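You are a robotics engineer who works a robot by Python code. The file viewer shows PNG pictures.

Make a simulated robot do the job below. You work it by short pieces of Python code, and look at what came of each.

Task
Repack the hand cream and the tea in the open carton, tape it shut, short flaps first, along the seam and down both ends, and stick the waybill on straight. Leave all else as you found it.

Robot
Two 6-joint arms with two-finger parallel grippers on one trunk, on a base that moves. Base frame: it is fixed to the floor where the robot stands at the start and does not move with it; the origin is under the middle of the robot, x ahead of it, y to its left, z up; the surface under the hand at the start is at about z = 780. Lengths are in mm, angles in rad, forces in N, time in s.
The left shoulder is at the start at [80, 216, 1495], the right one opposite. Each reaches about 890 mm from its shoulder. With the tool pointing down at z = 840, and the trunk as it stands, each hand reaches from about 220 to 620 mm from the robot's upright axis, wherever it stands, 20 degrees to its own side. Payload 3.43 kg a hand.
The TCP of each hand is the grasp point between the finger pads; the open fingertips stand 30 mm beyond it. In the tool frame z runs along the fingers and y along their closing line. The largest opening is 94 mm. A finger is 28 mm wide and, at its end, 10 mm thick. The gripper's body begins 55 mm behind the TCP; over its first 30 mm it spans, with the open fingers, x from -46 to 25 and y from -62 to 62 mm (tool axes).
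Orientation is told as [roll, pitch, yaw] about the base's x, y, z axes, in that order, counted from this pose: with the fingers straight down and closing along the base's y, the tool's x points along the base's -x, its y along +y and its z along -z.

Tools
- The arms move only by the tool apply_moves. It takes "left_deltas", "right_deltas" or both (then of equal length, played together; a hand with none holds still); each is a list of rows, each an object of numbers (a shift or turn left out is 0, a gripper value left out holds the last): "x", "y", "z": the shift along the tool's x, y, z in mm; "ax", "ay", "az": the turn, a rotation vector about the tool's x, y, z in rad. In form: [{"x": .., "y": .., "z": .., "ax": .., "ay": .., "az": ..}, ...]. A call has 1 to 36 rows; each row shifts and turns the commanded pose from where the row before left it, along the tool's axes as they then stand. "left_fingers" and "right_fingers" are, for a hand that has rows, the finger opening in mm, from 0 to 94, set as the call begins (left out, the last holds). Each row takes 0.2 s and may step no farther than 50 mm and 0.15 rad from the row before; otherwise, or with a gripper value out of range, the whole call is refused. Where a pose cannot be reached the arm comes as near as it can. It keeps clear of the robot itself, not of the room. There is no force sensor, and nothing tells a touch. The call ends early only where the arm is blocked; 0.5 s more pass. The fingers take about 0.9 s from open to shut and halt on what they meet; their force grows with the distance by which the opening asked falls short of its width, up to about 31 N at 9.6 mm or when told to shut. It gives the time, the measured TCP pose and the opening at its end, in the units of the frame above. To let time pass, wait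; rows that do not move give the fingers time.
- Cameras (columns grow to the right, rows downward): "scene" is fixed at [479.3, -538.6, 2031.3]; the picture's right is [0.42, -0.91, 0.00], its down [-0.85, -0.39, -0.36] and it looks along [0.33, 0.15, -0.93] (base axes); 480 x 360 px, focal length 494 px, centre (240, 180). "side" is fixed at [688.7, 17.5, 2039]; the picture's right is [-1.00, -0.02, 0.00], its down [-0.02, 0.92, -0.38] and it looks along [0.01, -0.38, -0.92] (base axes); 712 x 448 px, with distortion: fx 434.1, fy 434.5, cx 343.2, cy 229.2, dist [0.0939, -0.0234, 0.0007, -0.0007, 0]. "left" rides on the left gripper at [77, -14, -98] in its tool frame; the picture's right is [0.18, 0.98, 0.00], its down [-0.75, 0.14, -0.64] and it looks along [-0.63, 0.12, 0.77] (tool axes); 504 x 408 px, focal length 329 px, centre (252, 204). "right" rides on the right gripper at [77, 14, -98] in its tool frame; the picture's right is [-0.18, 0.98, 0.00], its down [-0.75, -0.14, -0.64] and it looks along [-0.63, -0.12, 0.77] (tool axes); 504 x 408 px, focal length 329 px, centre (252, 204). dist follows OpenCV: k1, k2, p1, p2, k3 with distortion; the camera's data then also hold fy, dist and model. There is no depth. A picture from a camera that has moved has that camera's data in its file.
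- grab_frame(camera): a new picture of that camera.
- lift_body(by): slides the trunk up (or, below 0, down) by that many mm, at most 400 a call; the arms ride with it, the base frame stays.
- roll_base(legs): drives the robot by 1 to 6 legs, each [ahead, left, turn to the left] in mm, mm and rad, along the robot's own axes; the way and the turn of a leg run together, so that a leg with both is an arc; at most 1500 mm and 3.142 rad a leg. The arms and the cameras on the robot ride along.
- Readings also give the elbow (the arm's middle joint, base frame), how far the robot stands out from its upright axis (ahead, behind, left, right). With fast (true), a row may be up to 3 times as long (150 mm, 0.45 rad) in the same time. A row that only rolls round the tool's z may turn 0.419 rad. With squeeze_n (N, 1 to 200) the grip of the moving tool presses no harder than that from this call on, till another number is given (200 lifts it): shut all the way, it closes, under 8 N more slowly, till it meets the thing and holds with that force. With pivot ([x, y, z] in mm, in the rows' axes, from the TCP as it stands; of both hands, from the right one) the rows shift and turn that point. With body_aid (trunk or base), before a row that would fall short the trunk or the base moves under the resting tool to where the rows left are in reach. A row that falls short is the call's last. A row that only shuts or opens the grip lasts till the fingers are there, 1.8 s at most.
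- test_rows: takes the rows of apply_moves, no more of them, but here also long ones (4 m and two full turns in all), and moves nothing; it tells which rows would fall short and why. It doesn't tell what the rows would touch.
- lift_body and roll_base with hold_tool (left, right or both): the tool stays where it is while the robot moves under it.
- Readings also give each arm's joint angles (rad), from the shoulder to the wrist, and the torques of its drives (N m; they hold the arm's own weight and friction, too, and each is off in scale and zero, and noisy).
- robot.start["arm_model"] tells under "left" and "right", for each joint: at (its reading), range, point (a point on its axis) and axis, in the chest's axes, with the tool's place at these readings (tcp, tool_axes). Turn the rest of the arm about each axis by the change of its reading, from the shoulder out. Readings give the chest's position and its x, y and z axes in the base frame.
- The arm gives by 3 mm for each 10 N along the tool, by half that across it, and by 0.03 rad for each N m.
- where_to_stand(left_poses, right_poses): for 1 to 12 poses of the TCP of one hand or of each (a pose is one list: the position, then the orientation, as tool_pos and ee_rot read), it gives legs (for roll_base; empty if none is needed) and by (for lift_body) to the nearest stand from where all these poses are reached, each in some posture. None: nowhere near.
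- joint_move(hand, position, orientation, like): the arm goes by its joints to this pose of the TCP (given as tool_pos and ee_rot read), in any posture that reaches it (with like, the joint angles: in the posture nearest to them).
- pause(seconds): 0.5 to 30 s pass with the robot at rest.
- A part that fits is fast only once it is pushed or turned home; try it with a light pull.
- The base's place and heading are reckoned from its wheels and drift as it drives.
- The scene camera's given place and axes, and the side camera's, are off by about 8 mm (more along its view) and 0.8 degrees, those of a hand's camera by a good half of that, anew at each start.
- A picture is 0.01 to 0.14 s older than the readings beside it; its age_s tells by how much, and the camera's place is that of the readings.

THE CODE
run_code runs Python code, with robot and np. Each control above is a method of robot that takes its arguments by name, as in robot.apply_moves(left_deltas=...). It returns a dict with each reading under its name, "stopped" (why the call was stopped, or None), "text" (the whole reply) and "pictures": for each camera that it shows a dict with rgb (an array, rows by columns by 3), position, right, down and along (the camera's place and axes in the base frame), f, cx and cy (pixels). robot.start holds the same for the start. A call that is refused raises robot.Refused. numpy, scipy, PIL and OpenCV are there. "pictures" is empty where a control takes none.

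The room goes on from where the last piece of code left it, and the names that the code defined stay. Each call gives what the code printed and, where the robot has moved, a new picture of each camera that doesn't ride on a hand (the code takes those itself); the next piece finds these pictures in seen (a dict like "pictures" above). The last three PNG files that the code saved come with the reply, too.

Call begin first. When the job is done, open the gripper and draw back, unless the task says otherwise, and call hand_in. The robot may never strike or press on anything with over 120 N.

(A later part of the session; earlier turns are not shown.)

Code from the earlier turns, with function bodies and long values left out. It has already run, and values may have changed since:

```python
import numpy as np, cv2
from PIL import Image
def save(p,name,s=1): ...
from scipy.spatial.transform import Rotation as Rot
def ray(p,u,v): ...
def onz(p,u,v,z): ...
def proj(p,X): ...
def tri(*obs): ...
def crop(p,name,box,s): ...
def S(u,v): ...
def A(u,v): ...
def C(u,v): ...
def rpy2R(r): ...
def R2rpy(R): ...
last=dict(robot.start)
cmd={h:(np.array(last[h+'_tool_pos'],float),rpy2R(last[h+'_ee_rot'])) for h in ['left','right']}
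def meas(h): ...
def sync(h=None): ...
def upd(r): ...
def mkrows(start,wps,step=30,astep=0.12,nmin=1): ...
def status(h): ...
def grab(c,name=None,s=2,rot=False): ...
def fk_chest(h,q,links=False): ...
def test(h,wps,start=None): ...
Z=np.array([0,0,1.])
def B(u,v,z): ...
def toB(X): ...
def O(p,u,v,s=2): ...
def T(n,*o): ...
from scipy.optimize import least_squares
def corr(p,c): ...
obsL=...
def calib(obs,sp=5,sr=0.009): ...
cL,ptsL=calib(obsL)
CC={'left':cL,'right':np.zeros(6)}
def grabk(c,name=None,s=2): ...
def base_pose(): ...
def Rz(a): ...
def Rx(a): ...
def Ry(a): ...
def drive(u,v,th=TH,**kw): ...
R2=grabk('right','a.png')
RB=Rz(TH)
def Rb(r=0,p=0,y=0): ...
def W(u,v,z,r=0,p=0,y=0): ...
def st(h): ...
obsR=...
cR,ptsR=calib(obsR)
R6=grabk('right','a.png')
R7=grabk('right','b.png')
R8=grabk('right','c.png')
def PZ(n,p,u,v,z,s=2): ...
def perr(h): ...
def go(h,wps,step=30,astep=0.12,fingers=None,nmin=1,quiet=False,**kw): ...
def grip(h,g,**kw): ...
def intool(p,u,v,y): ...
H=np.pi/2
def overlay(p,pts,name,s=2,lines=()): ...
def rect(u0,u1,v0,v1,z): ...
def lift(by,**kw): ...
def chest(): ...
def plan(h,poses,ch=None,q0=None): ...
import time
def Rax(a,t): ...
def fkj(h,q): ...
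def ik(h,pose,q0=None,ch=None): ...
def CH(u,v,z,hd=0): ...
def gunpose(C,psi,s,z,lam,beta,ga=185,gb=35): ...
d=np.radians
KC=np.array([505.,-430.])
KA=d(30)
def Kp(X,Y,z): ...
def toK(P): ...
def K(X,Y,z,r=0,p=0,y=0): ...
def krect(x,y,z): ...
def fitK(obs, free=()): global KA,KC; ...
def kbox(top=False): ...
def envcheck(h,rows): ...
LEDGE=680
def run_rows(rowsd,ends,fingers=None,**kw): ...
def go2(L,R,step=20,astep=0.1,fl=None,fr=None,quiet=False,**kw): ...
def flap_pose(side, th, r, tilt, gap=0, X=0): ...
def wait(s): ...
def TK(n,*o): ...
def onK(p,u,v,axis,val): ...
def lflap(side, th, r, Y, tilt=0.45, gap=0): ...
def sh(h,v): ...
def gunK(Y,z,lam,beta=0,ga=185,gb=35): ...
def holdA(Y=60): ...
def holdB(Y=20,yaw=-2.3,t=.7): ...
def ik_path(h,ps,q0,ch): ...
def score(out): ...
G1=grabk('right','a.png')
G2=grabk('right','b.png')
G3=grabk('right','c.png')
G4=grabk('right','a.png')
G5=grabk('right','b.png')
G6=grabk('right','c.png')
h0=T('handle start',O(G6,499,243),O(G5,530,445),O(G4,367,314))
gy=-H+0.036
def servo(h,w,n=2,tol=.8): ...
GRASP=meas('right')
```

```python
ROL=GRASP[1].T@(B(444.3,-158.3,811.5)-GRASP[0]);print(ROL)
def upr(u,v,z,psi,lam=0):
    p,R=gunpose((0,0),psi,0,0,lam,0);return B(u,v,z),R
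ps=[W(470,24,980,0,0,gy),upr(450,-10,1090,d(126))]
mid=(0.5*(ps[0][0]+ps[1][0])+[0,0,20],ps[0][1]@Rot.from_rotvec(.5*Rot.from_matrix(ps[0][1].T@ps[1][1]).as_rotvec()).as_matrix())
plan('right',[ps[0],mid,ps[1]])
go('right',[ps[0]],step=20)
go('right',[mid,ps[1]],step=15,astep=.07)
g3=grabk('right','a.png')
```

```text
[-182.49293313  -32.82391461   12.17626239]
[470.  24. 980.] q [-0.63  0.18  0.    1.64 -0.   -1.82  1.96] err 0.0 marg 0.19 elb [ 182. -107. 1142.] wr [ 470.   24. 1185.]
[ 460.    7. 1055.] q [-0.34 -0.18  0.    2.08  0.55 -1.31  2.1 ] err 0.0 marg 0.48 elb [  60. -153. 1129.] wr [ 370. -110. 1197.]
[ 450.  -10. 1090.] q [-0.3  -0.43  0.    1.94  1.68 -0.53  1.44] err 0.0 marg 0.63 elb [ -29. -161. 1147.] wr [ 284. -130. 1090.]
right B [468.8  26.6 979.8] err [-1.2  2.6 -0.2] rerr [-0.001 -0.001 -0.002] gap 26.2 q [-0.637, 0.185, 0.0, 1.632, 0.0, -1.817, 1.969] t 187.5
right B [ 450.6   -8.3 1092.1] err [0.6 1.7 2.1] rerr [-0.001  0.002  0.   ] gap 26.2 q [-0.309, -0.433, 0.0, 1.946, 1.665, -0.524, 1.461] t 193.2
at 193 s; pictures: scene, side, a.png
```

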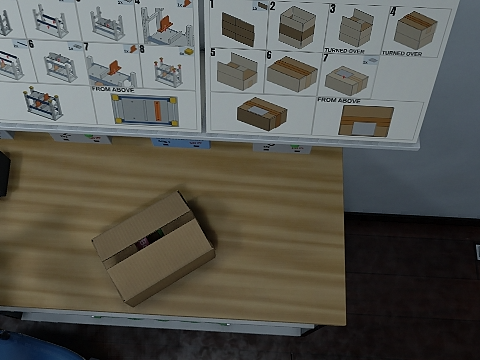

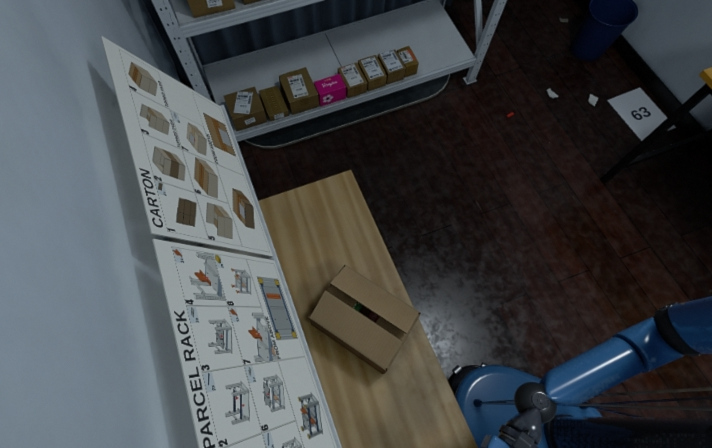

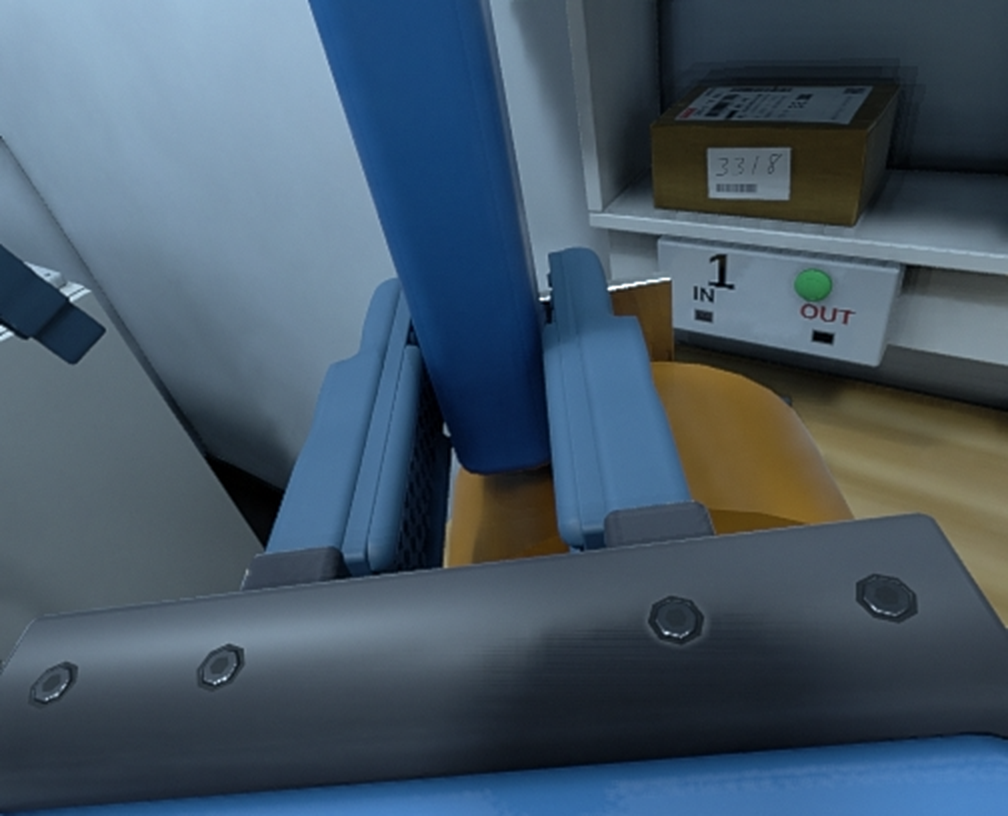

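```python
plan('left',[W(400,170,930,0,-.6,-1.3),W(570,140,930,0,-.6,-2.3)])
go('left',[W(420,260,980,0,-.5,-1.0),W(400,170,930,0,-.6,-1.3)],fingers=94)
def gunpts(pose=None):
    p,R=pose or meas('right');f=lambda a,b,c:p+R@(ROL+np.array([a,b,-c]))
    L=[]
    for c in (-24,24):
        cs=[f(12*np.cos(t),12*np.sin(t),c) for t in np.linspace(0,2*np.pi,13)]
        L+=cs
    return L+[f(11.5,25.2,24),f(11.5,25.2,-24),f(105.3,59.5,26)]
M1=grabk('left');M1['rp']=meas('right');overlay(M1,gunpts(),'a.png')
go('left',[W(570,130,930,0,-.6,-2.3)])
M2=grabk('left');M2['rp']=meas('right');overlay(M2,gunpts(),'b.png')
```

```text
[400. 170. 930.] q [ 0.25 -0.44  0.    1.98  0.59 -1.41 -1.41] err 0.2 marg 0.59 elb [  54.  267. 1149.] wr [ 369.  281. 1099.]
[570. 140. 930.] q [ 0.11  0.36  0.    1.12  0.49 -1.83 -2.16] err 0.0 marg 0.18 elb [ 336.  257. 1165.] wr [ 647.  226. 1099.]
Traceback (most recent call last):
  File "code48", line 3, in <module>
    go('left',[W(420,260,980,0,-.5,-1.0),W(400,170,930,0,-.6,-1.3)],fingers=94)
    ~~^^^^^^^^^^^^^^^^^^^^^^^^^^^^^^^^^^^^^^^^^^^^^^^^^^^^^^^^^^^^^^^^^^^^^^^^^
  File "code16", line 26, in go
    r=run_rows({h:rows},{h:end},{h:fingers},**kw)
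  File "code29", line 31, in run_rows
    return _rr(rowsd,ends,fingers,**kw)
  File "code16", line 13, in run_rows
    if 'every row is in reach' not in t or 'short' in t: raise RuntimeError('test: '+t)
                                                         ^^^^^^^^^^^^^^^^^^^^^^^^^^^^^^
RuntimeError: test: left hand would fall short: row 2, 3, 4, 5, 6, 7, 8, 9 (row 2: the arm would meet the robot's body; short by 15.0 mm and 0.105 rad; another posture of the arm reaches the last pose; with body_aid the robot looks for a place from which the rows are in reach)
at 193 s; pictures: scene, side
```

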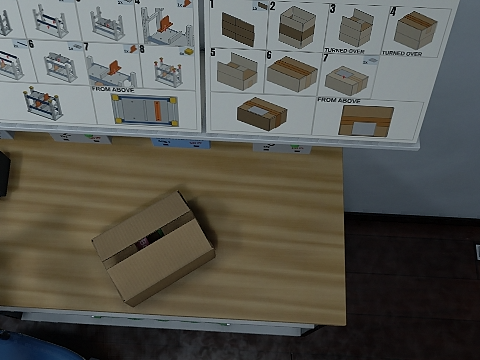

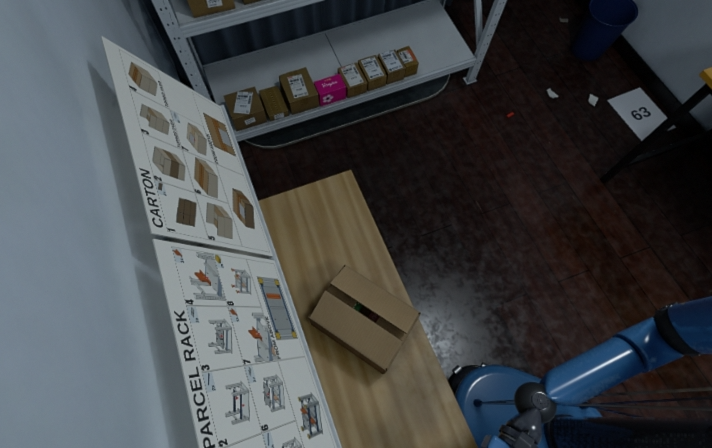

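```python
go('left',[W(520,300,980,0,-.4,-0.9),W(470,170,930,0,-.6,-1.55)],fingers=94)
def gunpts(pose=None):
    p,R=pose or meas('right');f=lambda a,b,c:p+R@(ROL+np.array([a,b,-c]))
    L=[]
    for c in (-24,24):
        cs=[f(12*np.cos(t),12*np.sin(t),c) for t in np.linspace(0,2*np.pi,13)]
        L+=cs
    return L+[f(11.5,25.2,24),f(11.5,25.2,-24),f(105.3,59.5,26)]
M1=grabk('left');M1['rp']=meas('right');overlay(M1,gunpts(),'a.png')
go('left',[W(560,120,930,0,-.6,-2.3)])
M2=grabk('left');M2['rp']=meas('right');overlay(M2,gunpts(),'b.png')
```

```text
left B [469.  172.4 928.7] err [-1.   2.4 -1.3] rerr [ 0.001  0.001 -0.002] gap 94.2 q [0.258, -0.173, 0.0, 1.765, 0.599, -1.609, -1.59] t 196.5
left B [557.6 120.9 931. ] err [-2.4  0.9  1. ] rerr [-0.001 -0.003 -0.002] gap 94.2 q [0.063, 0.323, 0.0, 1.175, 0.508, -1.826, -2.115] t 198.5
at 198 s; pictures: scene, side, a.png, b.png
```

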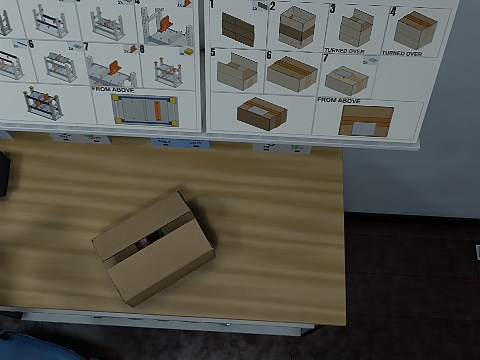

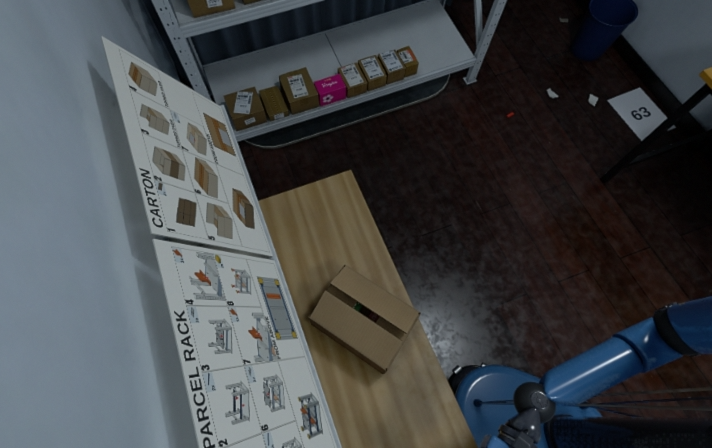

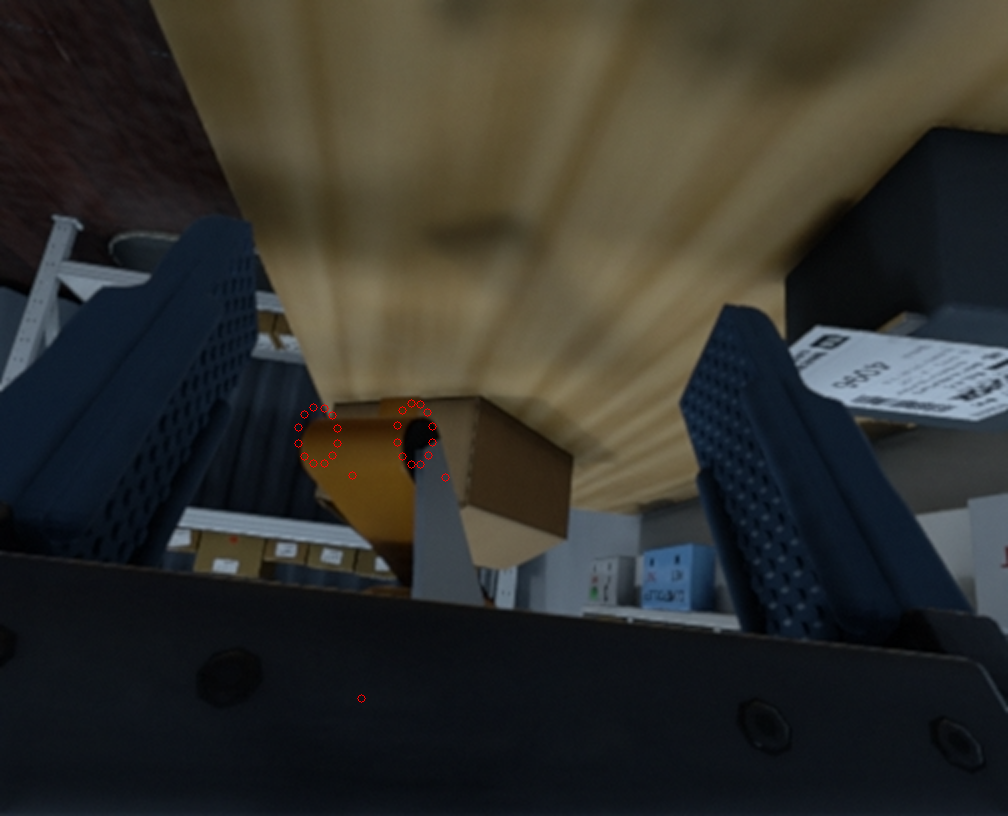

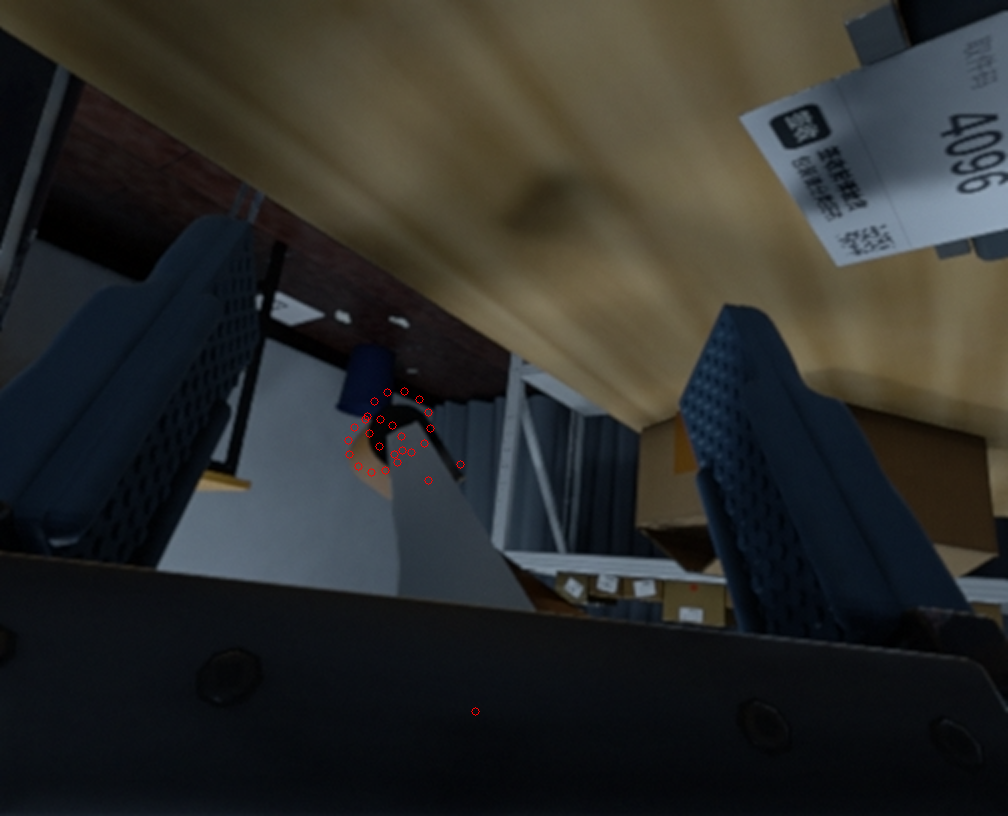

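```python
def raw(p): return p.get('raw',p)
def RO(p,u,v): return O(raw(p),u,v)
OBS=[]
for n,o in obsL.items(): OBS.append([('left',raw(p),u,v) for p,u,v in o])
for n,o in obsR.items():
    o=[('right',raw(p),u,v) for p,u,v in o if p is not R2]
    ex={'c_nr':[RO(R6,230,176),RO(R7,67,346)],'c_fr':[RO(R6,234,262),RO(R7,117,404),RO(R8,10,256)],'c_fl':[RO(R6,486,311),RO(R8,235,191)],'c_nl':[RO(R6,502,234),RO(R8,185,92)]}.get(n,[])
    o+=[('right',)+e for e in ex]
    if len(o)>1: OBS.append(o)
for o in ([RO(G1,466,260),RO(G2,426,97),],[RO(G1,558,229),RO(G2,495,189),RO(G3,431,94)],[RO(G2,853,238),RO(G3,490,409),RO(G6,611,402)],[RO(G6,499,243),RO(G5,530,445),RO(G4,367,314)]):
    OBS.append([('right',)+e for e in o])
OBS.append([('left',)+RO(M1,818,325),('left',)+RO(M2,839,266)])
# camera in tool frame
def camtool(p):
    r=raw(p);R=p['tR'];return dict(position=R.T@(r['position']-p['tp']),right=R.T@r['right'],down=R.T@r['down'],along=R.T@r['along'],f=r['f'],cx=r['cx'],cy=r['cy'])
CT={'left':camtool(M1),'right':camtool(G1)};print(CT)
FING=[('left',251,223,1,-1),('left',258,338,-1,-1),('left',725,305,1,1),('left',681,402,-1,1),('right',272,302,1,-1),('right',315,396,-1,-1),('right',712,225,1,1),('right',711,338,-1,1)]
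X0=np.concatenate([tri(*[e[1:] for e in o])[0] for o in OBS])
def f(x):
    c={'left':x[:6],'right':x[6:12]};res=[]
    for h in c: res+=list(c[h][:3]/5)+list(c[h][3:]/.009)
    fx,fy,fz=x[12:15];res+=[(fx-13.5)/1.,(fy-47)/.5,(fz-29.5)/1.]
    for h,u,v,sx,sy in FING: res+=list((proj(corr(CT[h],c[h]),[sx*fx,sy*fy,fz])-O(None,u,v)[1:])/1.0)
    for i,o in enumerate(OBS):
        for h,p,u,v in o: res+=list((proj(corr(p,c[h]),x[15+3*i:18+3*i])-[u,v])/1.0)
    return np.array(res)
x0=np.r_[cL,cR,13.5,47,29.5,X0]
s=least_squares(f,x0,x_scale=np.r_[[1,1,1,.002,.002,.002]*2,np.ones(len(x0)-12)])
print(s.x[:6].round(4),s.x[6:12].round(4),s.x[12:15].round(1),np.sqrt(np.mean(s.fun**2)));print(s.fun[15:31].round(1))
for i in range(len(OBS)): print(toB(s.x[15+3*i:18+3*i]),end=' ')
```

```text
{'left': {'position': array([ 77.66393917, -13.48301319, -99.0158114 ]), 'right': array([0.18364852, 0.98301816, 0.00150623]), 'down': array([-0.75360612,  0.14167992, -0.64187135]), 'along': array([-0.63123377,  0.1166542 ,  0.7668051 ]), 'f': 328.9, 'cx': 252.0, 'cy': 204.0}, 'right': {'position': array([ 77.19973512,  14.93609008, -98.48722816]), 'right': array([-0.18116846,  0.98346837, -0.00089417]), 'down': array([-0.75376508, -0.13947396, -0.64223922]), 'along': array([-0.63173735, -0.11567494,  0.76656826]), 'f': 328.9, 'cx': 252.0, 'cy': 204.0}}
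[  1.6445 -10.6355   9.3549  -0.0434   0.0049   0.0008] [ 0.4827 -2.7455  0.2893 -0.0018  0.0072  0.0021] [13.7 48.1 30.7] 2.845915604252509
[ 0.7  1.2  1.5  1.2  1.6 -0.4 -0.3 -0.5 -1.5 -0.4 -0.5  0.  -0.6  0.9 -1.3 -0.6]
[605.8   4.7 859.4] [598.6  80.6 857.6] [715.7  17.8 864.7] [705.7  92.  865.1] [641.5 -10.3 791.8] [499.2 -58.  844.5] [ 440.  -162.4  844.9] [461.7  13.7 784.3] [765.7  -9.8 901.9] [763.6  71.1 901.6] [ 451.7 -766.3  815.3] [ 559.2 -734.3  819.4] [ 574.9 -788.   819.1] [ 451.8 -766.4  780. ] [ 505.3 -667.   815.2] [ 549.3 -663.7  814.7] [ 504.3 -667.3  784.3] [ 537.9 -534.7  815.9] [ 493.9 -538.6  813.7] [ 443.8 -158.9  832.1] [ 469.2 -146.4  833.5] [499.8 -51.3 835.7] [469.5  11.  826.5] [606.   54.8 869.1]
at 198 s; pictures: none, as the robot has not moved
```

```python
OBS[-1]=[('left',)+RO(M1,818,325),('left',)+RO(M2,740,117)]
X0=np.concatenate([tri(*[e[1:] for e in o])[0] for o in OBS])
x0=np.r_[cL,cR,13.5,47,29.5,X0]
s=least_squares(f,x0,x_scale=np.r_[[1,1,1,.002,.002,.002]*2,np.ones(len(x0)-12)])
print(s.x[:6].round(4),s.x[6:12].round(4),s.x[12:15].round(1),np.sqrt(np.mean(s.fun**2)));print(s.fun[15:31].round(1))
for i in range(len(OBS)): print(toB(s.x[15+3*i:18+3*i]),end=' ')
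cL2,cR2=s.x[:6],s.x[6:12]
m=corr(raw(M1),cL2);overlay(m,gunpts(),'a.png');m=corr(raw(M2),cL2);overlay(m,gunpts(),'b.png')
for n in 'ab': Image.open(n+'.png').crop((260,330,560,600)).resize((900,810),Image.LANCZOS).save(n+'.png')
```

```text
[ 1.2025 -3.5952  8.8617 -0.0061  0.0107  0.0005] [ 0.5222 -0.9133 -1.002   0.0001  0.0071  0.0016] [13.5 47.8 28.1] 0.6542502428868208
[ 0.1 -0.4  0.   0.4  0.4 -0.8 -0.9 -0.1 -1.3 -0.  -0.7 -0.2 -0.8  1.4 -1.5 -0.8]
[605.    5.5 856.5] [596.4  81.3 857. ] [717.3  19.  858.9] [708.6  94.7 858.8] [640.   -9.9 785.3] [496.7 -56.4 843.5] [ 440.4 -162.5  840.5] [456.9  15.8 785.7] [768.2  -9.1 895.5] [768.8  73.  894.7] [ 451.8 -766.3  817.5] [ 559.1 -734.2  821.7] [ 574.9 -787.9  821.3] [ 451.9 -766.5  782.1] [ 505.3 -667.   817.2] [ 549.4 -663.7  816.6] [ 504.3 -667.3  786.3] [ 537.9 -534.8  817.8] [ 493.9 -538.7  815.7] [ 443.9 -158.8  834.7] [ 469.2 -146.3  836.3] [499.8 -51.4 837.9] [469.6  11.1 828.8] [592.9  90.5 858.6]
at 198 s; pictures: a.png, b.png
```

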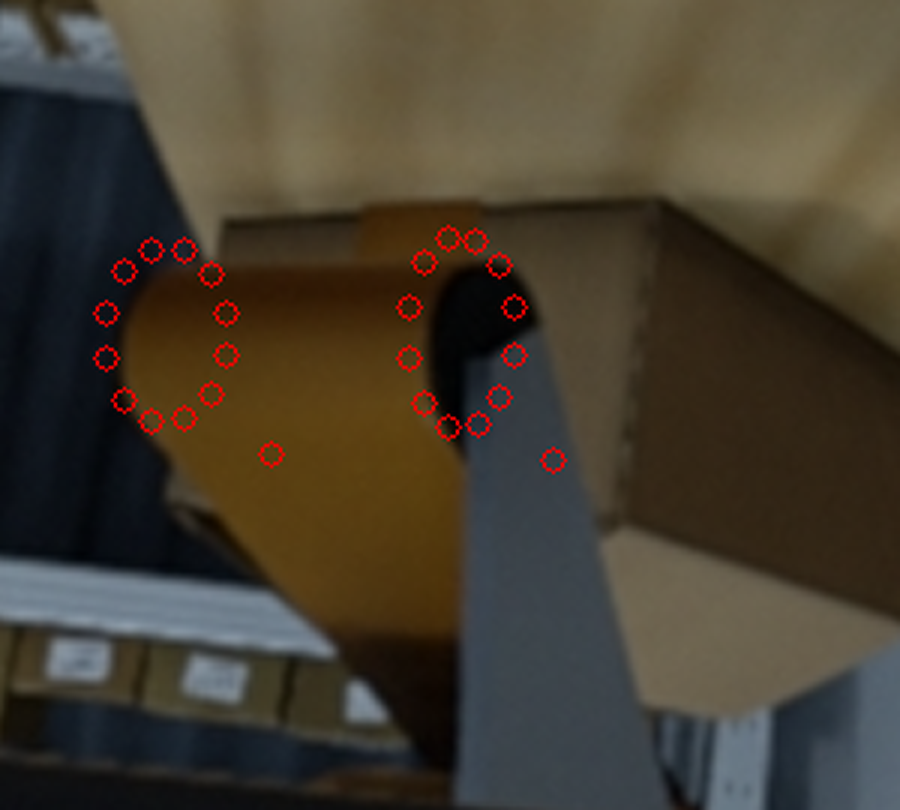

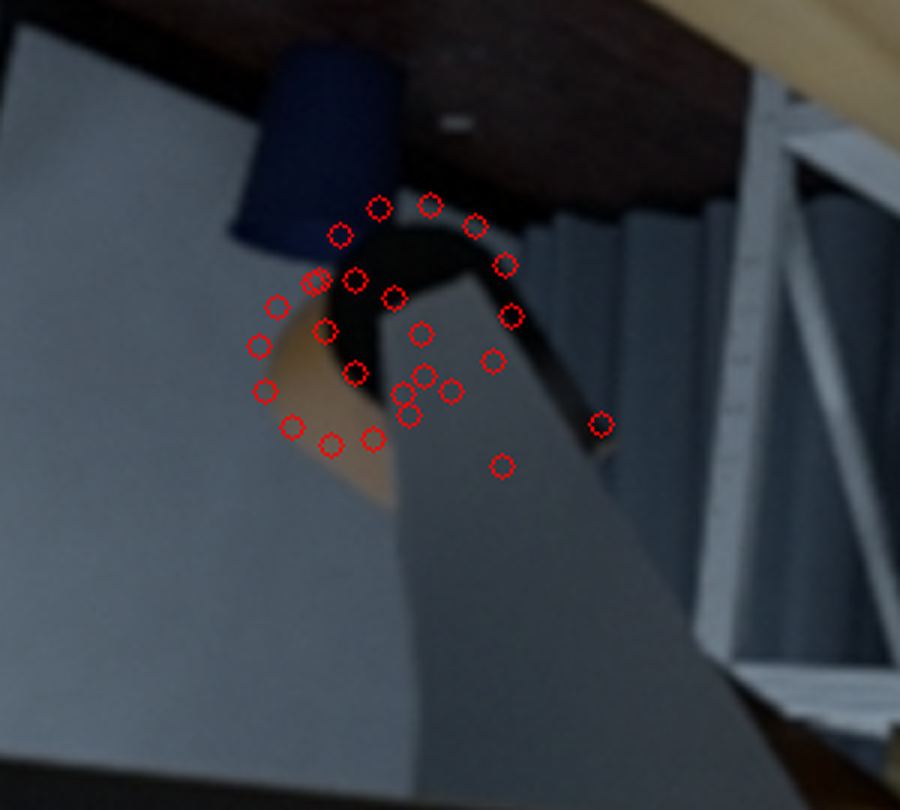

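```python
CC['left']=cL2;CC['right']=cR2
ROL=np.array([-181.5,-32.8,14.])
def gunK(Y,z,lam,X=0):
    sv=Kp(0,1,0)-Kp(0,0,0);lam=d(lam)
    a=np.cos(lam)*Z+np.sin(lam)*sv;b=-np.cos(lam)*sv+np.sin(lam)*Z
    R=np.array([a,b,np.cross(a,b)]).T
    return Kp(X,Y,z)-R@ROL,R
def roller():
    p,R=meas('right');Rk=Rz(-KA)@RB.T@R
    return toK(p+R@ROL),round(np.degrees(np.arctan2(Rk[1,0],Rk[2,0])),1),(Rk[1:,2]).round(3)
path=[(-150,830,-25),(-133,822,-22),(-133,880,-20),(-121,897,-10),(-20,897,-5),(60,897,25),(110,897,55),(133,880,60),(133,815,60),(133,815,35),(140,815,15)]
def holdA(Y=70,t=.3): return K(0,Y,915,0,-t,-H)
def holdB(Y=20,yaw=-2.3,t=.7): 
    R=K(0,0,0,0,-t,yaw)[1];return Kp(62,Y,892)-30*R[:,2],R
def score(out,ch):
    sc=9
    for s in out:
        e=ch[1].T@(s['elbow']-ch[0]);w=ch[1].T@(s['wrist']-ch[0])
        sc=min(sc,min(s['marg'],abs(s['q'][5])*.8,(s['q'][3]-.25),(max(abs(e[1])-170,e[0]-60))/100,(max(w[0]-170,abs(w[1])-200))/100)-s['err']/20)
    return sc
ps=[gunK(*w) for w in path];res=[]
for bu in (-40,0,40,80):
  for dv in (140,200,260,320):
   for hd in (-5,-15,-25):
    for zc in (1300,1380):
     ch=CH(bu,KC[1]+dv,zc,d(hd))
     sr=score(ik_path('right',ps,[0,0.4,0,1.3,1.5,-1.2,2],ch),ch)
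     if sr<-.3: continue
     sl=score(ik_path('left',[holdA(),holdB()],[0,0.4,0,1.3,.5,-1.5,-1],ch),ch)
     res.append((round(min(sr,sl),2),round(sr,2),round(sl,2),bu,dv,hd,zc))
res.sort(reverse=True)
for r in res[:8]: print([float(x) for x in r])
_,_,_,bu,dv,hd,zc=res[0];ch=CH(bu,KC[1]+dv,zc,d(hd))
plan('right',ps,ch,[0,0.4,0,1.3,1.5,-1.2,2]);plan('left',[holdA(),holdB()],ch,[0,0.4,0,1.3,.5,-1.5,-1])
```

```text
[0.19, 0.19, 0.29, -40.0, 260.0, -5.0, 1300.0]
[0.18, 0.19, 0.18, 0.0, 260.0, -15.0, 1300.0]
[0.12, 0.12, 0.23, 0.0, 260.0, -5.0, 1300.0]
[0.1, 0.19, 0.1, 40.0, 260.0, -25.0, 1300.0]
[0.08, 0.08, 0.16, -40.0, 200.0, -15.0, 1300.0]
[0.08, 0.08, 0.09, 0.0, 200.0, -25.0, 1300.0]
[0.07, 0.08, 0.07, -40.0, 140.0, -25.0, 1300.0]
[0.05, 0.05, 0.11, -40.0, 140.0, -15.0, 1300.0]
[ 654.2 -646.   980.6] q [ 0.59  0.87  0.    0.44  1.64 -1.32  1.75] err 0.1 marg 0.41 elb [ 256. -581. 1096.] wr [ 489. -768.  981.]
[ 639.4 -625.8  978. ] q [ 0.58  0.71  0.    0.75  1.6  -1.3   1.84] err 0.0 marg 0.71 elb [ 229. -556. 1049.] wr [ 474. -748.  978.]
[ 636.1 -621.4 1039.3] q [ 0.57  0.66  0.    1.04  1.54 -1.3   2.05] err 0.0 marg 0.71 elb [ 219. -547. 1036.] wr [ 471. -743. 1039.]
[ 611.7 -588.3 1070. ] q [ 0.55  0.54  0.    1.35  1.48 -1.29  2.07] err 0.2 marg 0.72 elb [ 195. -523. 1008.] wr [ 447. -710. 1070.]
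[ 542.7 -494.7 1075. ] q [ 0.47  0.24  0.    1.82  1.39 -1.24  2.18] err 0.0 marg 0.75 elb [ 126. -459.  958.] wr [ 378. -616. 1075.]
[ 438.5 -353.5 1075.4] q [ 0.23 -0.16  0.    2.3   1.2  -1.06  1.8 ] err 0.1 marg 0.27 elb [  -0. -386.  937.] wr [ 274. -475. 1075.]
[ 359.6 -246.6 1028. ] q [-0.23 -0.49  0.    2.38  1.04 -0.58  1.22] err 0.0 marg 0.19 elb [-115. -412.  963.] wr [ 195. -368. 1028.]
[ 339.4 -219.3  999.2] q [-0.41 -0.54  0.    2.32  1.01 -0.37  1.12] err 0.1 marg 0.25 elb [-127. -443.  971.] wr [ 174. -341.  999.]
[ 339.4 -219.3  934.2] q [-0.41 -0.54  0.    2.11  1.56 -0.31  0.53] err 0.0 marg 0.45 elb [-126. -443.  971.] wr [ 174. -341.  934.]
[ 377.2 -270.5  982.5] q [-0.09 -0.46  0.    2.22  1.32 -0.66  1.28] err 0.2 marg 0.35 elb [-107. -394.  959.] wr [ 212. -392.  982.]
[ 409.8 -314.7  998.8] q [ 0.1  -0.34  0.    2.19  1.32 -0.86  1.68] err 0.2 marg 0.37 elb [ -65. -376.  946.] wr [ 245. -436.  999.]
[ 471.7 -375.   915. ] q [-0.68  0.55  0.    1.46  0.05 -1.71 -0.15] err 0.1 marg 0.30 elb [ 217. -116. 1010.] wr [ 436. -326. 1111.]
[ 553.1 -359.2  914.9] q [-0.39  0.67  0.    1.12  0.64 -1.5  -1.13] err 0.1 marg 0.51 elb [ 283.  -81. 1039.] wr [ 565. -228. 1072.]
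at 198 s; pictures: none, as the robot has not moved
```

```python
from scipy.optimize import minimize
def segd(a,b,c,e):
    t=np.linspace(0,1,9)[:,None];P=a+(b-a)*t;v=e-c;s=np.clip(((P-c)@v)/max(v@v,1e-9),0,1)
    return np.linalg.norm(P-(c+s[:,None]*v),axis=1).min()
def armcaps(h,s,pose,ch):
    shd=ch[0]+ch[1]@np.array([80,216 if h=='left' else -216,0]);p,R=pose;t=lambda *x:p+R@np.array(x,float)
    return [(shd,s['elbow'],60),(s['elbow'],s['wrist'],50),(s['wrist'],t(0,0,-90),42),(t(0,-35,-78),t(0,55,-78),32),(t(0,0,-55),t(0,0,18),19),(t(40,0,-125),t(83,0,-112),22)]
def guncaps(pose):
    p,R=pose;g=lambda a,b,c=0:p+R@(ROL+np.array([a,b,-c]))
    return [(g(170,33),g(282,33),20),(g(105,60),g(105,60),58),(g(0,0,-15),g(0,0,15),15),(g(20,5,-26),g(170,20,-26),10)]
def clear(A_,B_): return min(segd(a,b,c,e)-r-r2 for a,b,r in A_ for c,e,r2 in B_)
def ledge(caps):
    w=1e9
    for a,b,r in caps:
        for P in (a,b):
            u,v,z=toB(P);w=min(w,min(np.hypot(max(LEDGE-u,0),max(1135-z,0)),LEDGE+85-u)-r)
    return w
def holdB(Y=20,yaw=-2.3,t=.7,X=62): 
    R=K(0,0,0,0,-t,yaw)[1];return Kp(X,Y,892)-30*R[:,2],R
p1=[(-142,830,-22),(-133,880,-20),(-121,897,-10),(-30,897,-8)]
p2=[(-30,897,-8),(60,897,25),(110,897,52),(133,880,58),(133,815,58),(133,815,35),(140,815,15)]
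KA0=KA
def evalu(x,verbose=False):
    global KA
    bu,dv,hd,zc,hy,hyaw,ht,ka=x;KA=d(ka)
    ch=CH(bu,KC[1]+dv,zc,d(hd));ps=[gunK(*w) for w in p1+p2]
    ro=ik_path('right',ps,[0,0.4,0,1.3,1.5,-1.2,2],ch);hl=[holdA(),holdB(hy,hyaw,ht)]
    lo=ik_path('left',hl,[0,0.4,0,1.3,.5,-1.5,-1],ch)
    cl=[armcaps('left',s,w,ch) for s,w in zip(lo,hl)]
    c=[clear(cl[0 if i<len(p1) else 1],armcaps('right',s,w,ch)+guncaps(w)) for i,(s,w) in enumerate(zip(ro,ps))]
    lg=min(ledge(cl[1]),min(ledge(guncaps(w)) for w in ps[:3]))
    terms=[score(ro,ch),score(lo,ch),min(c[:3]+c[6:])/200,(min(c[3:6])+25)/200,lg/100]
    if verbose: print(np.round(x,2),np.round(terms,2),np.round(c));plan('right',ps,ch,[0,0.4,0,1.3,1.5,-1.2,2]);plan('left',hl,ch,[0,0.4,0,1.3,.5,-1.5,-1])
    KA=KA0
    return min(terms)
sc_=np.array([40,50,8,40,40,.3,.2,6])
x0=np.array([-20,300,-10,1300,60,-2.5,.8,np.degrees(KA0)])
t0=time.time()
def opt(x0,fixka,n=260):
    k=7 if fixka else 8
    g=lambda y:-evalu(np.r_[x0[:k]+y*sc_[:k],x0[k:]])
    r=minimize(g,np.zeros(k),method='Nelder-Mead',options=dict(maxfev=n,initial_simplex=np.r_[np.zeros((1,k)),np.eye(k)]))
    return np.r_[x0[:k]+r.x*sc_[:k],x0[k:]]
xa=opt(x0,True);evalu(xa,True);print(time.time()-t0)
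xb=opt(np.r_[xa[:7],28],False);evalu(xb,True);print(time.time()-t0)
```

```text
[ -20.    300.    -10.   1300.     60.     -2.5     0.8    36.42] [ 0.06  0.29  0.05  0.21 -0.08] [184. 164. 152.  61.  75.  17.  23.  29.  28.  18.  11.]
[ 644.7 -633.1  986. ] q [ 0.54  0.95  0.    0.31  1.64 -1.36  1.64] err 0.1 marg 0.28 elb [ 260. -564. 1119.] wr [ 480. -755.  986.]
[ 636.1 -621.4 1039.3] q [ 0.53  0.75  0.    0.88  1.56 -1.34  1.97] err 0.1 marg 0.66 elb [ 229. -535. 1060.] wr [ 471. -743. 1039.]
[ 611.7 -588.3 1070. ] q [ 0.52  0.6   0.    1.23  1.51 -1.34  2.02] err 0.2 marg 0.67 elb [ 203. -508. 1023.] wr [ 447. -710. 1070.]
[ 554.1 -510.2 1072.2] q [ 0.47  0.34  0.    1.67  1.44 -1.31  2.17] err 0.0 marg 0.70 elb [ 146. -451.  971.] wr [ 389. -632. 1072.]
[ 554.1 -510.2 1072.2] q [ 0.47  0.34  0.    1.67  1.44 -1.31  2.17] err 0.0 marg 0.70 elb [ 146. -451.  971.] wr [ 389. -632. 1072.]
[ 438.5 -353.5 1075.4] q [ 0.26 -0.13  0.    2.26  1.29 -1.16  1.76] err 0.0 marg 0.30 elb [  13. -354.  936.] wr [ 274. -475. 1075.]
[ 363.8 -252.3 1034.6] q [-0.08 -0.47  0.    2.39  1.2  -0.79  1.16] err 0.1 marg 0.17 elb [-111. -345.  961.] wr [ 199. -374. 1035.]
[ 342.  -222.7 1004. ] q [-0.26 -0.56  0.    2.34  1.24 -0.59  0.95] err 0.1 marg 0.22 elb [-140. -371.  974.] wr [ 177. -344. 1004.]
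[ 342.  -222.7  939. ] q [-0.26 -0.56  0.    2.14  1.56 -0.55  0.57] err 0.2 marg 0.43 elb [-140. -371.  974.] wr [ 177. -345.  939.]
[ 377.2 -270.5  982.5] q [ 0.   -0.45  0.    2.21  1.39 -0.83  1.22] err 0.0 marg 0.35 elb [-102. -335.  958.] wr [ 212. -392.  982.]
[ 409.8 -314.7  998.8] q [ 0.16 -0.32  0.    2.18  1.38 -1.    1.65] err 0.2 marg 0.39 elb [ -52. -332.  944.] wr [ 245. -436.  999.]
[ 471.7 -375.   915. ] q [-0.68  0.54  0.    1.48  0.02 -1.72 -0.07] err 0.0 marg 0.29 elb [ 238.  -97. 1008.] wr [ 436. -326. 1111.]
[ 533.7 -325.6  912.9] q [-0.31  0.57  0.    1.25  0.78 -1.61 -1.26] err 0.0 marg 0.40 elb [ 296.  -38. 1014.] wr [ 576. -185. 1056.]
7.955789566040039
[  77.07  376.71  -20.65 1340.67    9.6    -2.69    1.1    26.61] [0.23 0.32 0.23 0.31 0.23] [174. 164. 152.  61.  38.  39.  50.  47.  82.  57.  46.]
[ 608.4 -652.5  986. ] q [ 0.56  0.79  0.    0.49  1.62 -1.39  1.66] err 0.0 marg 0.45 elb [ 248. -511. 1113.] wr [ 425. -744.  986.]
[ 601.9 -639.6 1039.3] q [ 0.56  0.64  0.    0.95  1.57 -1.38  1.94] err 0.0 marg 0.63 elb [ 225. -479. 1072.] wr [ 419. -731. 1039.]
[ 583.5 -602.8 1070. ] q [ 0.54  0.49  0.    1.29  1.53 -1.37  1.96] err 0.3 marg 0.64 elb [ 203. -445. 1040.] wr [ 400. -694. 1070.]
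[ 540.  -516.  1072.2] q [ 0.5   0.23  0.    1.7   1.48 -1.34  2.08] err 0.2 marg 0.67 elb [ 153. -373.  996.] wr [ 357. -608. 1072.]
[ 540.  -516.  1072.2] q [ 0.5   0.23  0.    1.7   1.48 -1.34  2.08] err 0.2 marg 0.67 elb [ 153. -373.  996.] wr [ 357. -608. 1072.]
[ 452.8 -341.9 1075.4] q [ 0.3  -0.27  0.    2.25  1.38 -1.16  1.59] err 0.0 marg 0.31 elb [  27. -247.  982.] wr [ 270. -434. 1075.]
[ 396.4 -229.4 1034.6] q [-0.1  -0.61  0.    2.33  1.4  -0.74  0.89] err 0.0 marg 0.23 elb [ -96. -239. 1023.] wr [ 213. -321. 1035.]
[ 380.  -196.6 1004. ] q [-0.33 -0.67  0.    2.26  1.53 -0.5   0.6 ] err 0.0 marg 0.30 elb [-121. -278. 1034.] wr [ 197. -288. 1004.]
[ 380.  -196.6  939. ] q [-0.33 -0.64  0.    2.04  1.86 -0.52  0.22] err 0.2 marg 0.51 elb [-110. -278. 1028.] wr [ 197. -288.  939.]
[ 406.6 -249.6  982.5] q [ 0.01 -0.56  0.    2.15  1.55 -0.83  0.99] err 0.0 marg 0.42 elb [ -74. -227. 1014.] wr [ 223. -342.  982.]
[ 431.2 -298.7  998.8] q [ 0.19 -0.43  0.    2.13  1.49 -1.02  1.46] err 0.0 marg 0.44 elb [ -24. -223.  996.] wr [ 248. -391.  999.]
[ 481.9 -368.7  915. ] q [-0.73  0.42  0.    1.54  0.01 -1.66 -0.02] err 0.0 marg 0.35 elb [ 312.  -42. 1025.] wr [ 455. -315. 1111.]
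[ 580.7 -373.8  905.6] q [-0.28  0.77  0.    0.57  1.11 -1.48 -1.78] err 0.0 marg 0.53 elb [ 451.  -48. 1107.] wr [ 692. -229.  999.]
23.283299684524536
at 198 s; pictures: none, as the robot has not moved
```

```python
def evalu2(x,ph,ka=None,verbose=False):
    global KA
    bu,dv,hd,zc,hy,hyaw,ht=x;KA=KA0 if ka is None else d(ka)
    ch=CH(bu,KC[1]+dv,zc,d(hd));ps=[gunK(*w) for w in (p1 if ph==1 else p2)]
    ro=ik_path('right',ps,[0,0.4,0,1.3,1.5,-1.2,2],ch);hl=[holdA() if ph==1 else holdB(hy,hyaw,ht)]
    lo=ik_path('left',hl,[0,0.4,0,1.3,.5,-1.5,-1],ch)
    cl=armcaps('left',lo[0],hl[0],ch)
    c=[clear(cl[:2],armcaps('right',s,w,ch)+guncaps(w)) for s,w in zip(ro,ps)]
    c2=[clear(cl[2:],armcaps('right',s,w,ch)+guncaps(w)) for s,w in zip(ro,ps)]
    lg=min(ledge(cl),min(ledge(guncaps(w)) for w in ps[:3]))
    terms=[score(ro,ch),score(lo,ch),min(c)/200,(min(c2)+30)/150,lg/70,(130-bu+abs(hd)*-1.5)/100]
    if verbose: print(np.round(x,2),np.round(terms,2),np.round(c),np.round(c2));plan('right',ps,ch,[0,0.4,0,1.3,1.5,-1.2,2]);plan('left',hl,ch,[0,0.4,0,1.3,.5,-1.5,-1])
    KA=KA0
    return min(terms)+.05*np.mean(terms)
def opt2(x0,ph,ka=None,n=300):
    k=4 if ph==1 else 7
    g=lambda y:-evalu2(np.r_[x0[:k]+y*sc_[:k],x0[k:]],ph,ka)
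    r=minimize(g,np.zeros(k),method='Nelder-Mead',options=dict(maxfev=n,initial_simplex=np.r_[np.zeros((1,k)),np.eye(k)]))
    return np.r_[x0[:k]+r.x*sc_[:k],x0[k:]]
x1=opt2(np.array([40,200,-15,1380,60,-2.5,.8]),1);evalu2(x1,1,None,True)
x2=opt2(np.array([0,380,-20,1340,40,-2.3,.8]),2);evalu2(x2,2,None,True)
x3=opt2(np.array([30,380,-20,1340,40,-2.3,.8]),2,25);evalu2(x3,2,25,True);evalu2(x3,1,25,True)
```

```text
[-278.69  -24.46    7.77 1128.04   60.     -2.5     0.8 ] [ 0.33  0.35  0.63  0.6  -0.11  3.97] [286. 260. 216. 126.] [184. 164. 152.  61.]
[ 644.7 -633.1  986. ] q [ 0.28  1.08  0.    0.58  1.47 -0.79  2.09] err 0.0 marg 0.55 elb [ 164. -708.  992.] wr [ 480. -755.  986.]
[ 636.1 -621.4 1039.3] q [ 0.27  1.05  0.    0.82  1.27 -0.81  2.34] err 0.0 marg 0.66 elb [ 160. -702.  980.] wr [ 471. -743. 1039.]
[ 611.7 -588.3 1070. ] q [ 0.22  0.98  0.    1.08  1.08 -0.84  2.42] err 0.0 marg 0.59 elb [ 149. -685.  956.] wr [ 447. -710. 1070.]
[ 554.1 -510.2 1072.2] q [ 0.09  0.81  0.    1.43  0.82 -0.86  2.67] err 0.0 marg 0.33 elb [ 117. -645.  905.] wr [ 389. -632. 1072.]
[ 471.7 -375.   915. ] q [-0.28  1.26  0.    0.6   0.21 -1.65 -0.75] err 0.0 marg 0.36 elb [ 124. -282. 1054.] wr [ 436. -326. 1111.]
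[  31.17  417.48  -34.87 1338.71    8.23   -2.54    1.47] [0.46 0.53 0.46 0.46 1.15 0.47] [230. 179. 119.  92.  97. 132. 144.] [39. 39. 66. 74. 71. 52. 44.]
[ 554.1 -510.2 1072.2] q [ 0.15  0.67  0.    1.    1.55 -1.4   1.81] err 0.0 marg 0.61 elb [ 158. -412. 1078.] wr [ 389. -632. 1072.]
[ 438.5 -353.5 1075.4] q [ 0.06  0.11  0.    1.87  1.46 -1.33  1.56] err 0.0 marg 0.68 elb [  34. -285.  983.] wr [ 274. -475. 1075.]
[ 363.8 -252.3 1034.6] q [-0.06 -0.24  0.    2.11  1.45 -1.2   0.98] err 0.0 marg 0.46 elb [ -70. -210.  978.] wr [ 199. -374. 1035.]
[ 342.  -222.7 1004. ] q [-0.12 -0.35  0.    2.09  1.49 -1.13  0.75] err 0.0 marg 0.47 elb [-105. -195.  986.] wr [ 177. -344. 1004.]
[ 342.  -222.7  939. ] q [-0.12 -0.34  0.    1.88  1.58 -1.12  0.53] err 0.1 marg 0.68 elb [-102. -196.  985.] wr [ 177. -344.  939.]
[ 377.2 -270.5  982.5] q [-0.03 -0.2   0.    1.9   1.52 -1.22  1.1 ] err 0.0 marg 0.66 elb [ -56. -218.  976.] wr [ 212. -392.  982.]
[ 409.8 -314.7  998.8] q [ 0.03 -0.05  0.    1.81  1.51 -1.28  1.51] err 0.0 marg 0.73 elb [ -12. -247.  975.] wr [ 245. -436.  999.]
[ 568.  -359.7  894.9] q [ 0.01  0.51  0.    0.78  1.55 -1.29 -1.84] err 0.0 marg 0.72 elb [ 392.   -0. 1040.] wr [ 635. -167.  915.]
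[  41.98  512.08  -34.48 1346.36   34.21   -2.49    0.98] [0.45 0.36 0.36 0.36 0.97 0.36] [224. 133.  80.  72. 101.  96. 126.] [55. 24. 42. 49. 48. 27. 24.]
[ 537.6 -516.8 1072.2] q [ 0.3   0.74  0.    0.86  1.57 -1.34  1.73] err 0.1 marg 0.67 elb [ 154. -354. 1103.] wr [ 352. -603. 1072.]
[ 455.4 -340.3 1075.4] q [ 0.19  0.16  0.    1.79  1.44 -1.25  1.53] err 0.0 marg 0.76 elb [  51. -208.  994.] wr [ 270. -427. 1075.]
[ 402.2 -226.2 1034.6] q [ 0.04 -0.18  0.    2.03  1.42 -1.09  0.98] err 0.0 marg 0.54 elb [ -37. -125.  983.] wr [ 216. -313. 1035.]
[ 386.7 -193.  1004. ] q [-0.03 -0.28  0.    2.02  1.47 -1.01  0.76] err 0.0 marg 0.55 elb [ -68. -108.  988.] wr [ 201. -280. 1004.]
[ 386.7 -193.   939. ] q [-0.03 -0.27  0.    1.8   1.59 -1.01  0.52] err 0.1 marg 0.76 elb [ -66. -109.  987.] wr [ 201. -280.  939.]
[ 411.7 -246.7  982.5] q [ 0.07 -0.14  0.    1.82  1.51 -1.11  1.09] err 0.0 marg 0.74 elb [ -24. -134.  982.] wr [ 226. -333.  982.]
[ 434.9 -296.5  998.8] q [ 0.14  0.    0.    1.73  1.5  -1.18  1.48] err 0.0 marg 0.82 elb [  14. -168.  984.] wr [ 249. -383.  999.]
[ 566.6 -352.   908.7] q [-0.18  0.78  0.    0.61  1.01 -1.22 -1.56] err 0.0 marg 0.58 elb [ 429.   15. 1115.] wr [ 646. -201. 1022.]
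[  41.98  512.08  -34.48 1346.36   34.21   -2.49    0.98] [-6.19  0.54  0.63  0.6   0.52  0.36] [187. 190. 187. 126.] [184. 164. 152.  61.]
[ 602.2 -655.1  986. ] q [ 0.35  0.88  0.    0.5   1.62 -1.32  1.75] err 128.8 marg 0.47 elb [ 181. -415. 1205.] wr [ 344. -640. 1046.]
[ 596.  -642.  1039.3] q [ 0.34  0.94  0.    0.5   1.61 -1.33  1.78] err 96.2 marg 0.47 elb [ 187. -420. 1223.] wr [ 354. -651. 1079.]
[ 578.7 -604.7 1070. ] q [ 0.33  0.95  0.    0.5   1.6  -1.34  1.62] err 50.9 marg 0.47 elb [ 191. -419. 1229.] wr [ 363. -650. 1090.]
[ 537.6 -516.8 1072.2] q [ 0.3   0.73  0.    0.86  1.57 -1.34  1.73] err 0.3 marg 0.67 elb [ 154. -354. 1102.] wr [ 352. -603. 1072.]
[ 483.7 -367.9  915. ] q [-0.56  0.67  0.    1.09 -0.01 -1.46  0.03] err 0.0 marg 0.54 elb [ 331.  -20. 1086.] wr [ 458. -313. 1111.]
at 198 s; pictures: none, as the robot has not moved
```

```python
evalu2(np.array([31,270,-35,1340,8,-2.5,1.1]),1,None,True)
go('left',[W(560,260,1000,0,-.5,-1.2),W(560,330,1010,0,-.6,-0.6)])
go('right',[upr(470,-100,1160,d(130))],step=20,astep=.07)
lift(-150,hold_tool='both');st('left');st('right')
```

```text
[  31.   270.   -35.  1340.     8.    -2.5    1.1] [-1.53  0.21  0.63  0.6  -0.11  0.46] [217. 215. 212. 126.] [184. 164. 152.  61.]
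[ 644.7 -633.1  986. ] q [ 0.02  0.82  0.    0.5   1.66 -1.25  1.69] err 35.6 marg 0.47 elb [ 236. -576. 1179.] wr [ 453. -735. 1005.]
[ 636.1 -621.4 1039.3] q [ 0.01  1.01  0.    0.23  1.68 -1.28  1.57] err 0.3 marg 0.19 elb [ 238. -575. 1179.] wr [ 471. -743. 1039.]
[ 611.7 -588.3 1070. ] q [-0.01  0.68  0.    0.98  1.54 -1.24  1.83] err 0.2 marg 0.77 elb [ 183. -529. 1081.] wr [ 447. -710. 1070.]
[ 554.1 -510.2 1072.2] q [-0.07  0.38  0.    1.47  1.45 -1.19  2.02] err 0.0 marg 0.82 elb [ 118. -471. 1018.] wr [ 389. -632. 1072.]
[ 471.7 -375.   915. ] q [-0.33  0.1   0.    2.   -0.   -1.8   0.01] err 0.1 marg 0.21 elb [263. -89. 983.] wr [ 436. -326. 1111.]
left B [ 560.3  333.1 1008.1] err [ 0.3  3.1 -1.9] rerr [-0.    -0.003 -0.001] gap 94.2 q [0.614, -0.105, 0.0, 1.95, 0.503, -1.501, -0.958] t 202.1
right B [ 472.1  -96.7 1162. ] err [2.1 3.3 2. ] rerr [-0.    -0.     0.001] gap 26.2 q [0.133, -0.318, 0.0, 2.086, 1.456, -1.047, 1.799] t 203.9
chest [21.9, 92.1, 1342.3] None
left B [ 560.5  332.8 1010.1] err [0. 0. 0.] rerr [0. 0. 0.] gap 94.2 q [0.613, 0.066, 0.0, 2.278, 0.539, -1.937, -0.709] t 206.7
right B [ 472.8  -97.1 1163.6] err [0. 0. 0.] rerr [0. 0. 0.] gap 26.2 q [0.134, -0.159, 0.0, 2.457, 1.196, -1.18, 2.374] t 206.7
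at 207 s; pictures: scene, side
```

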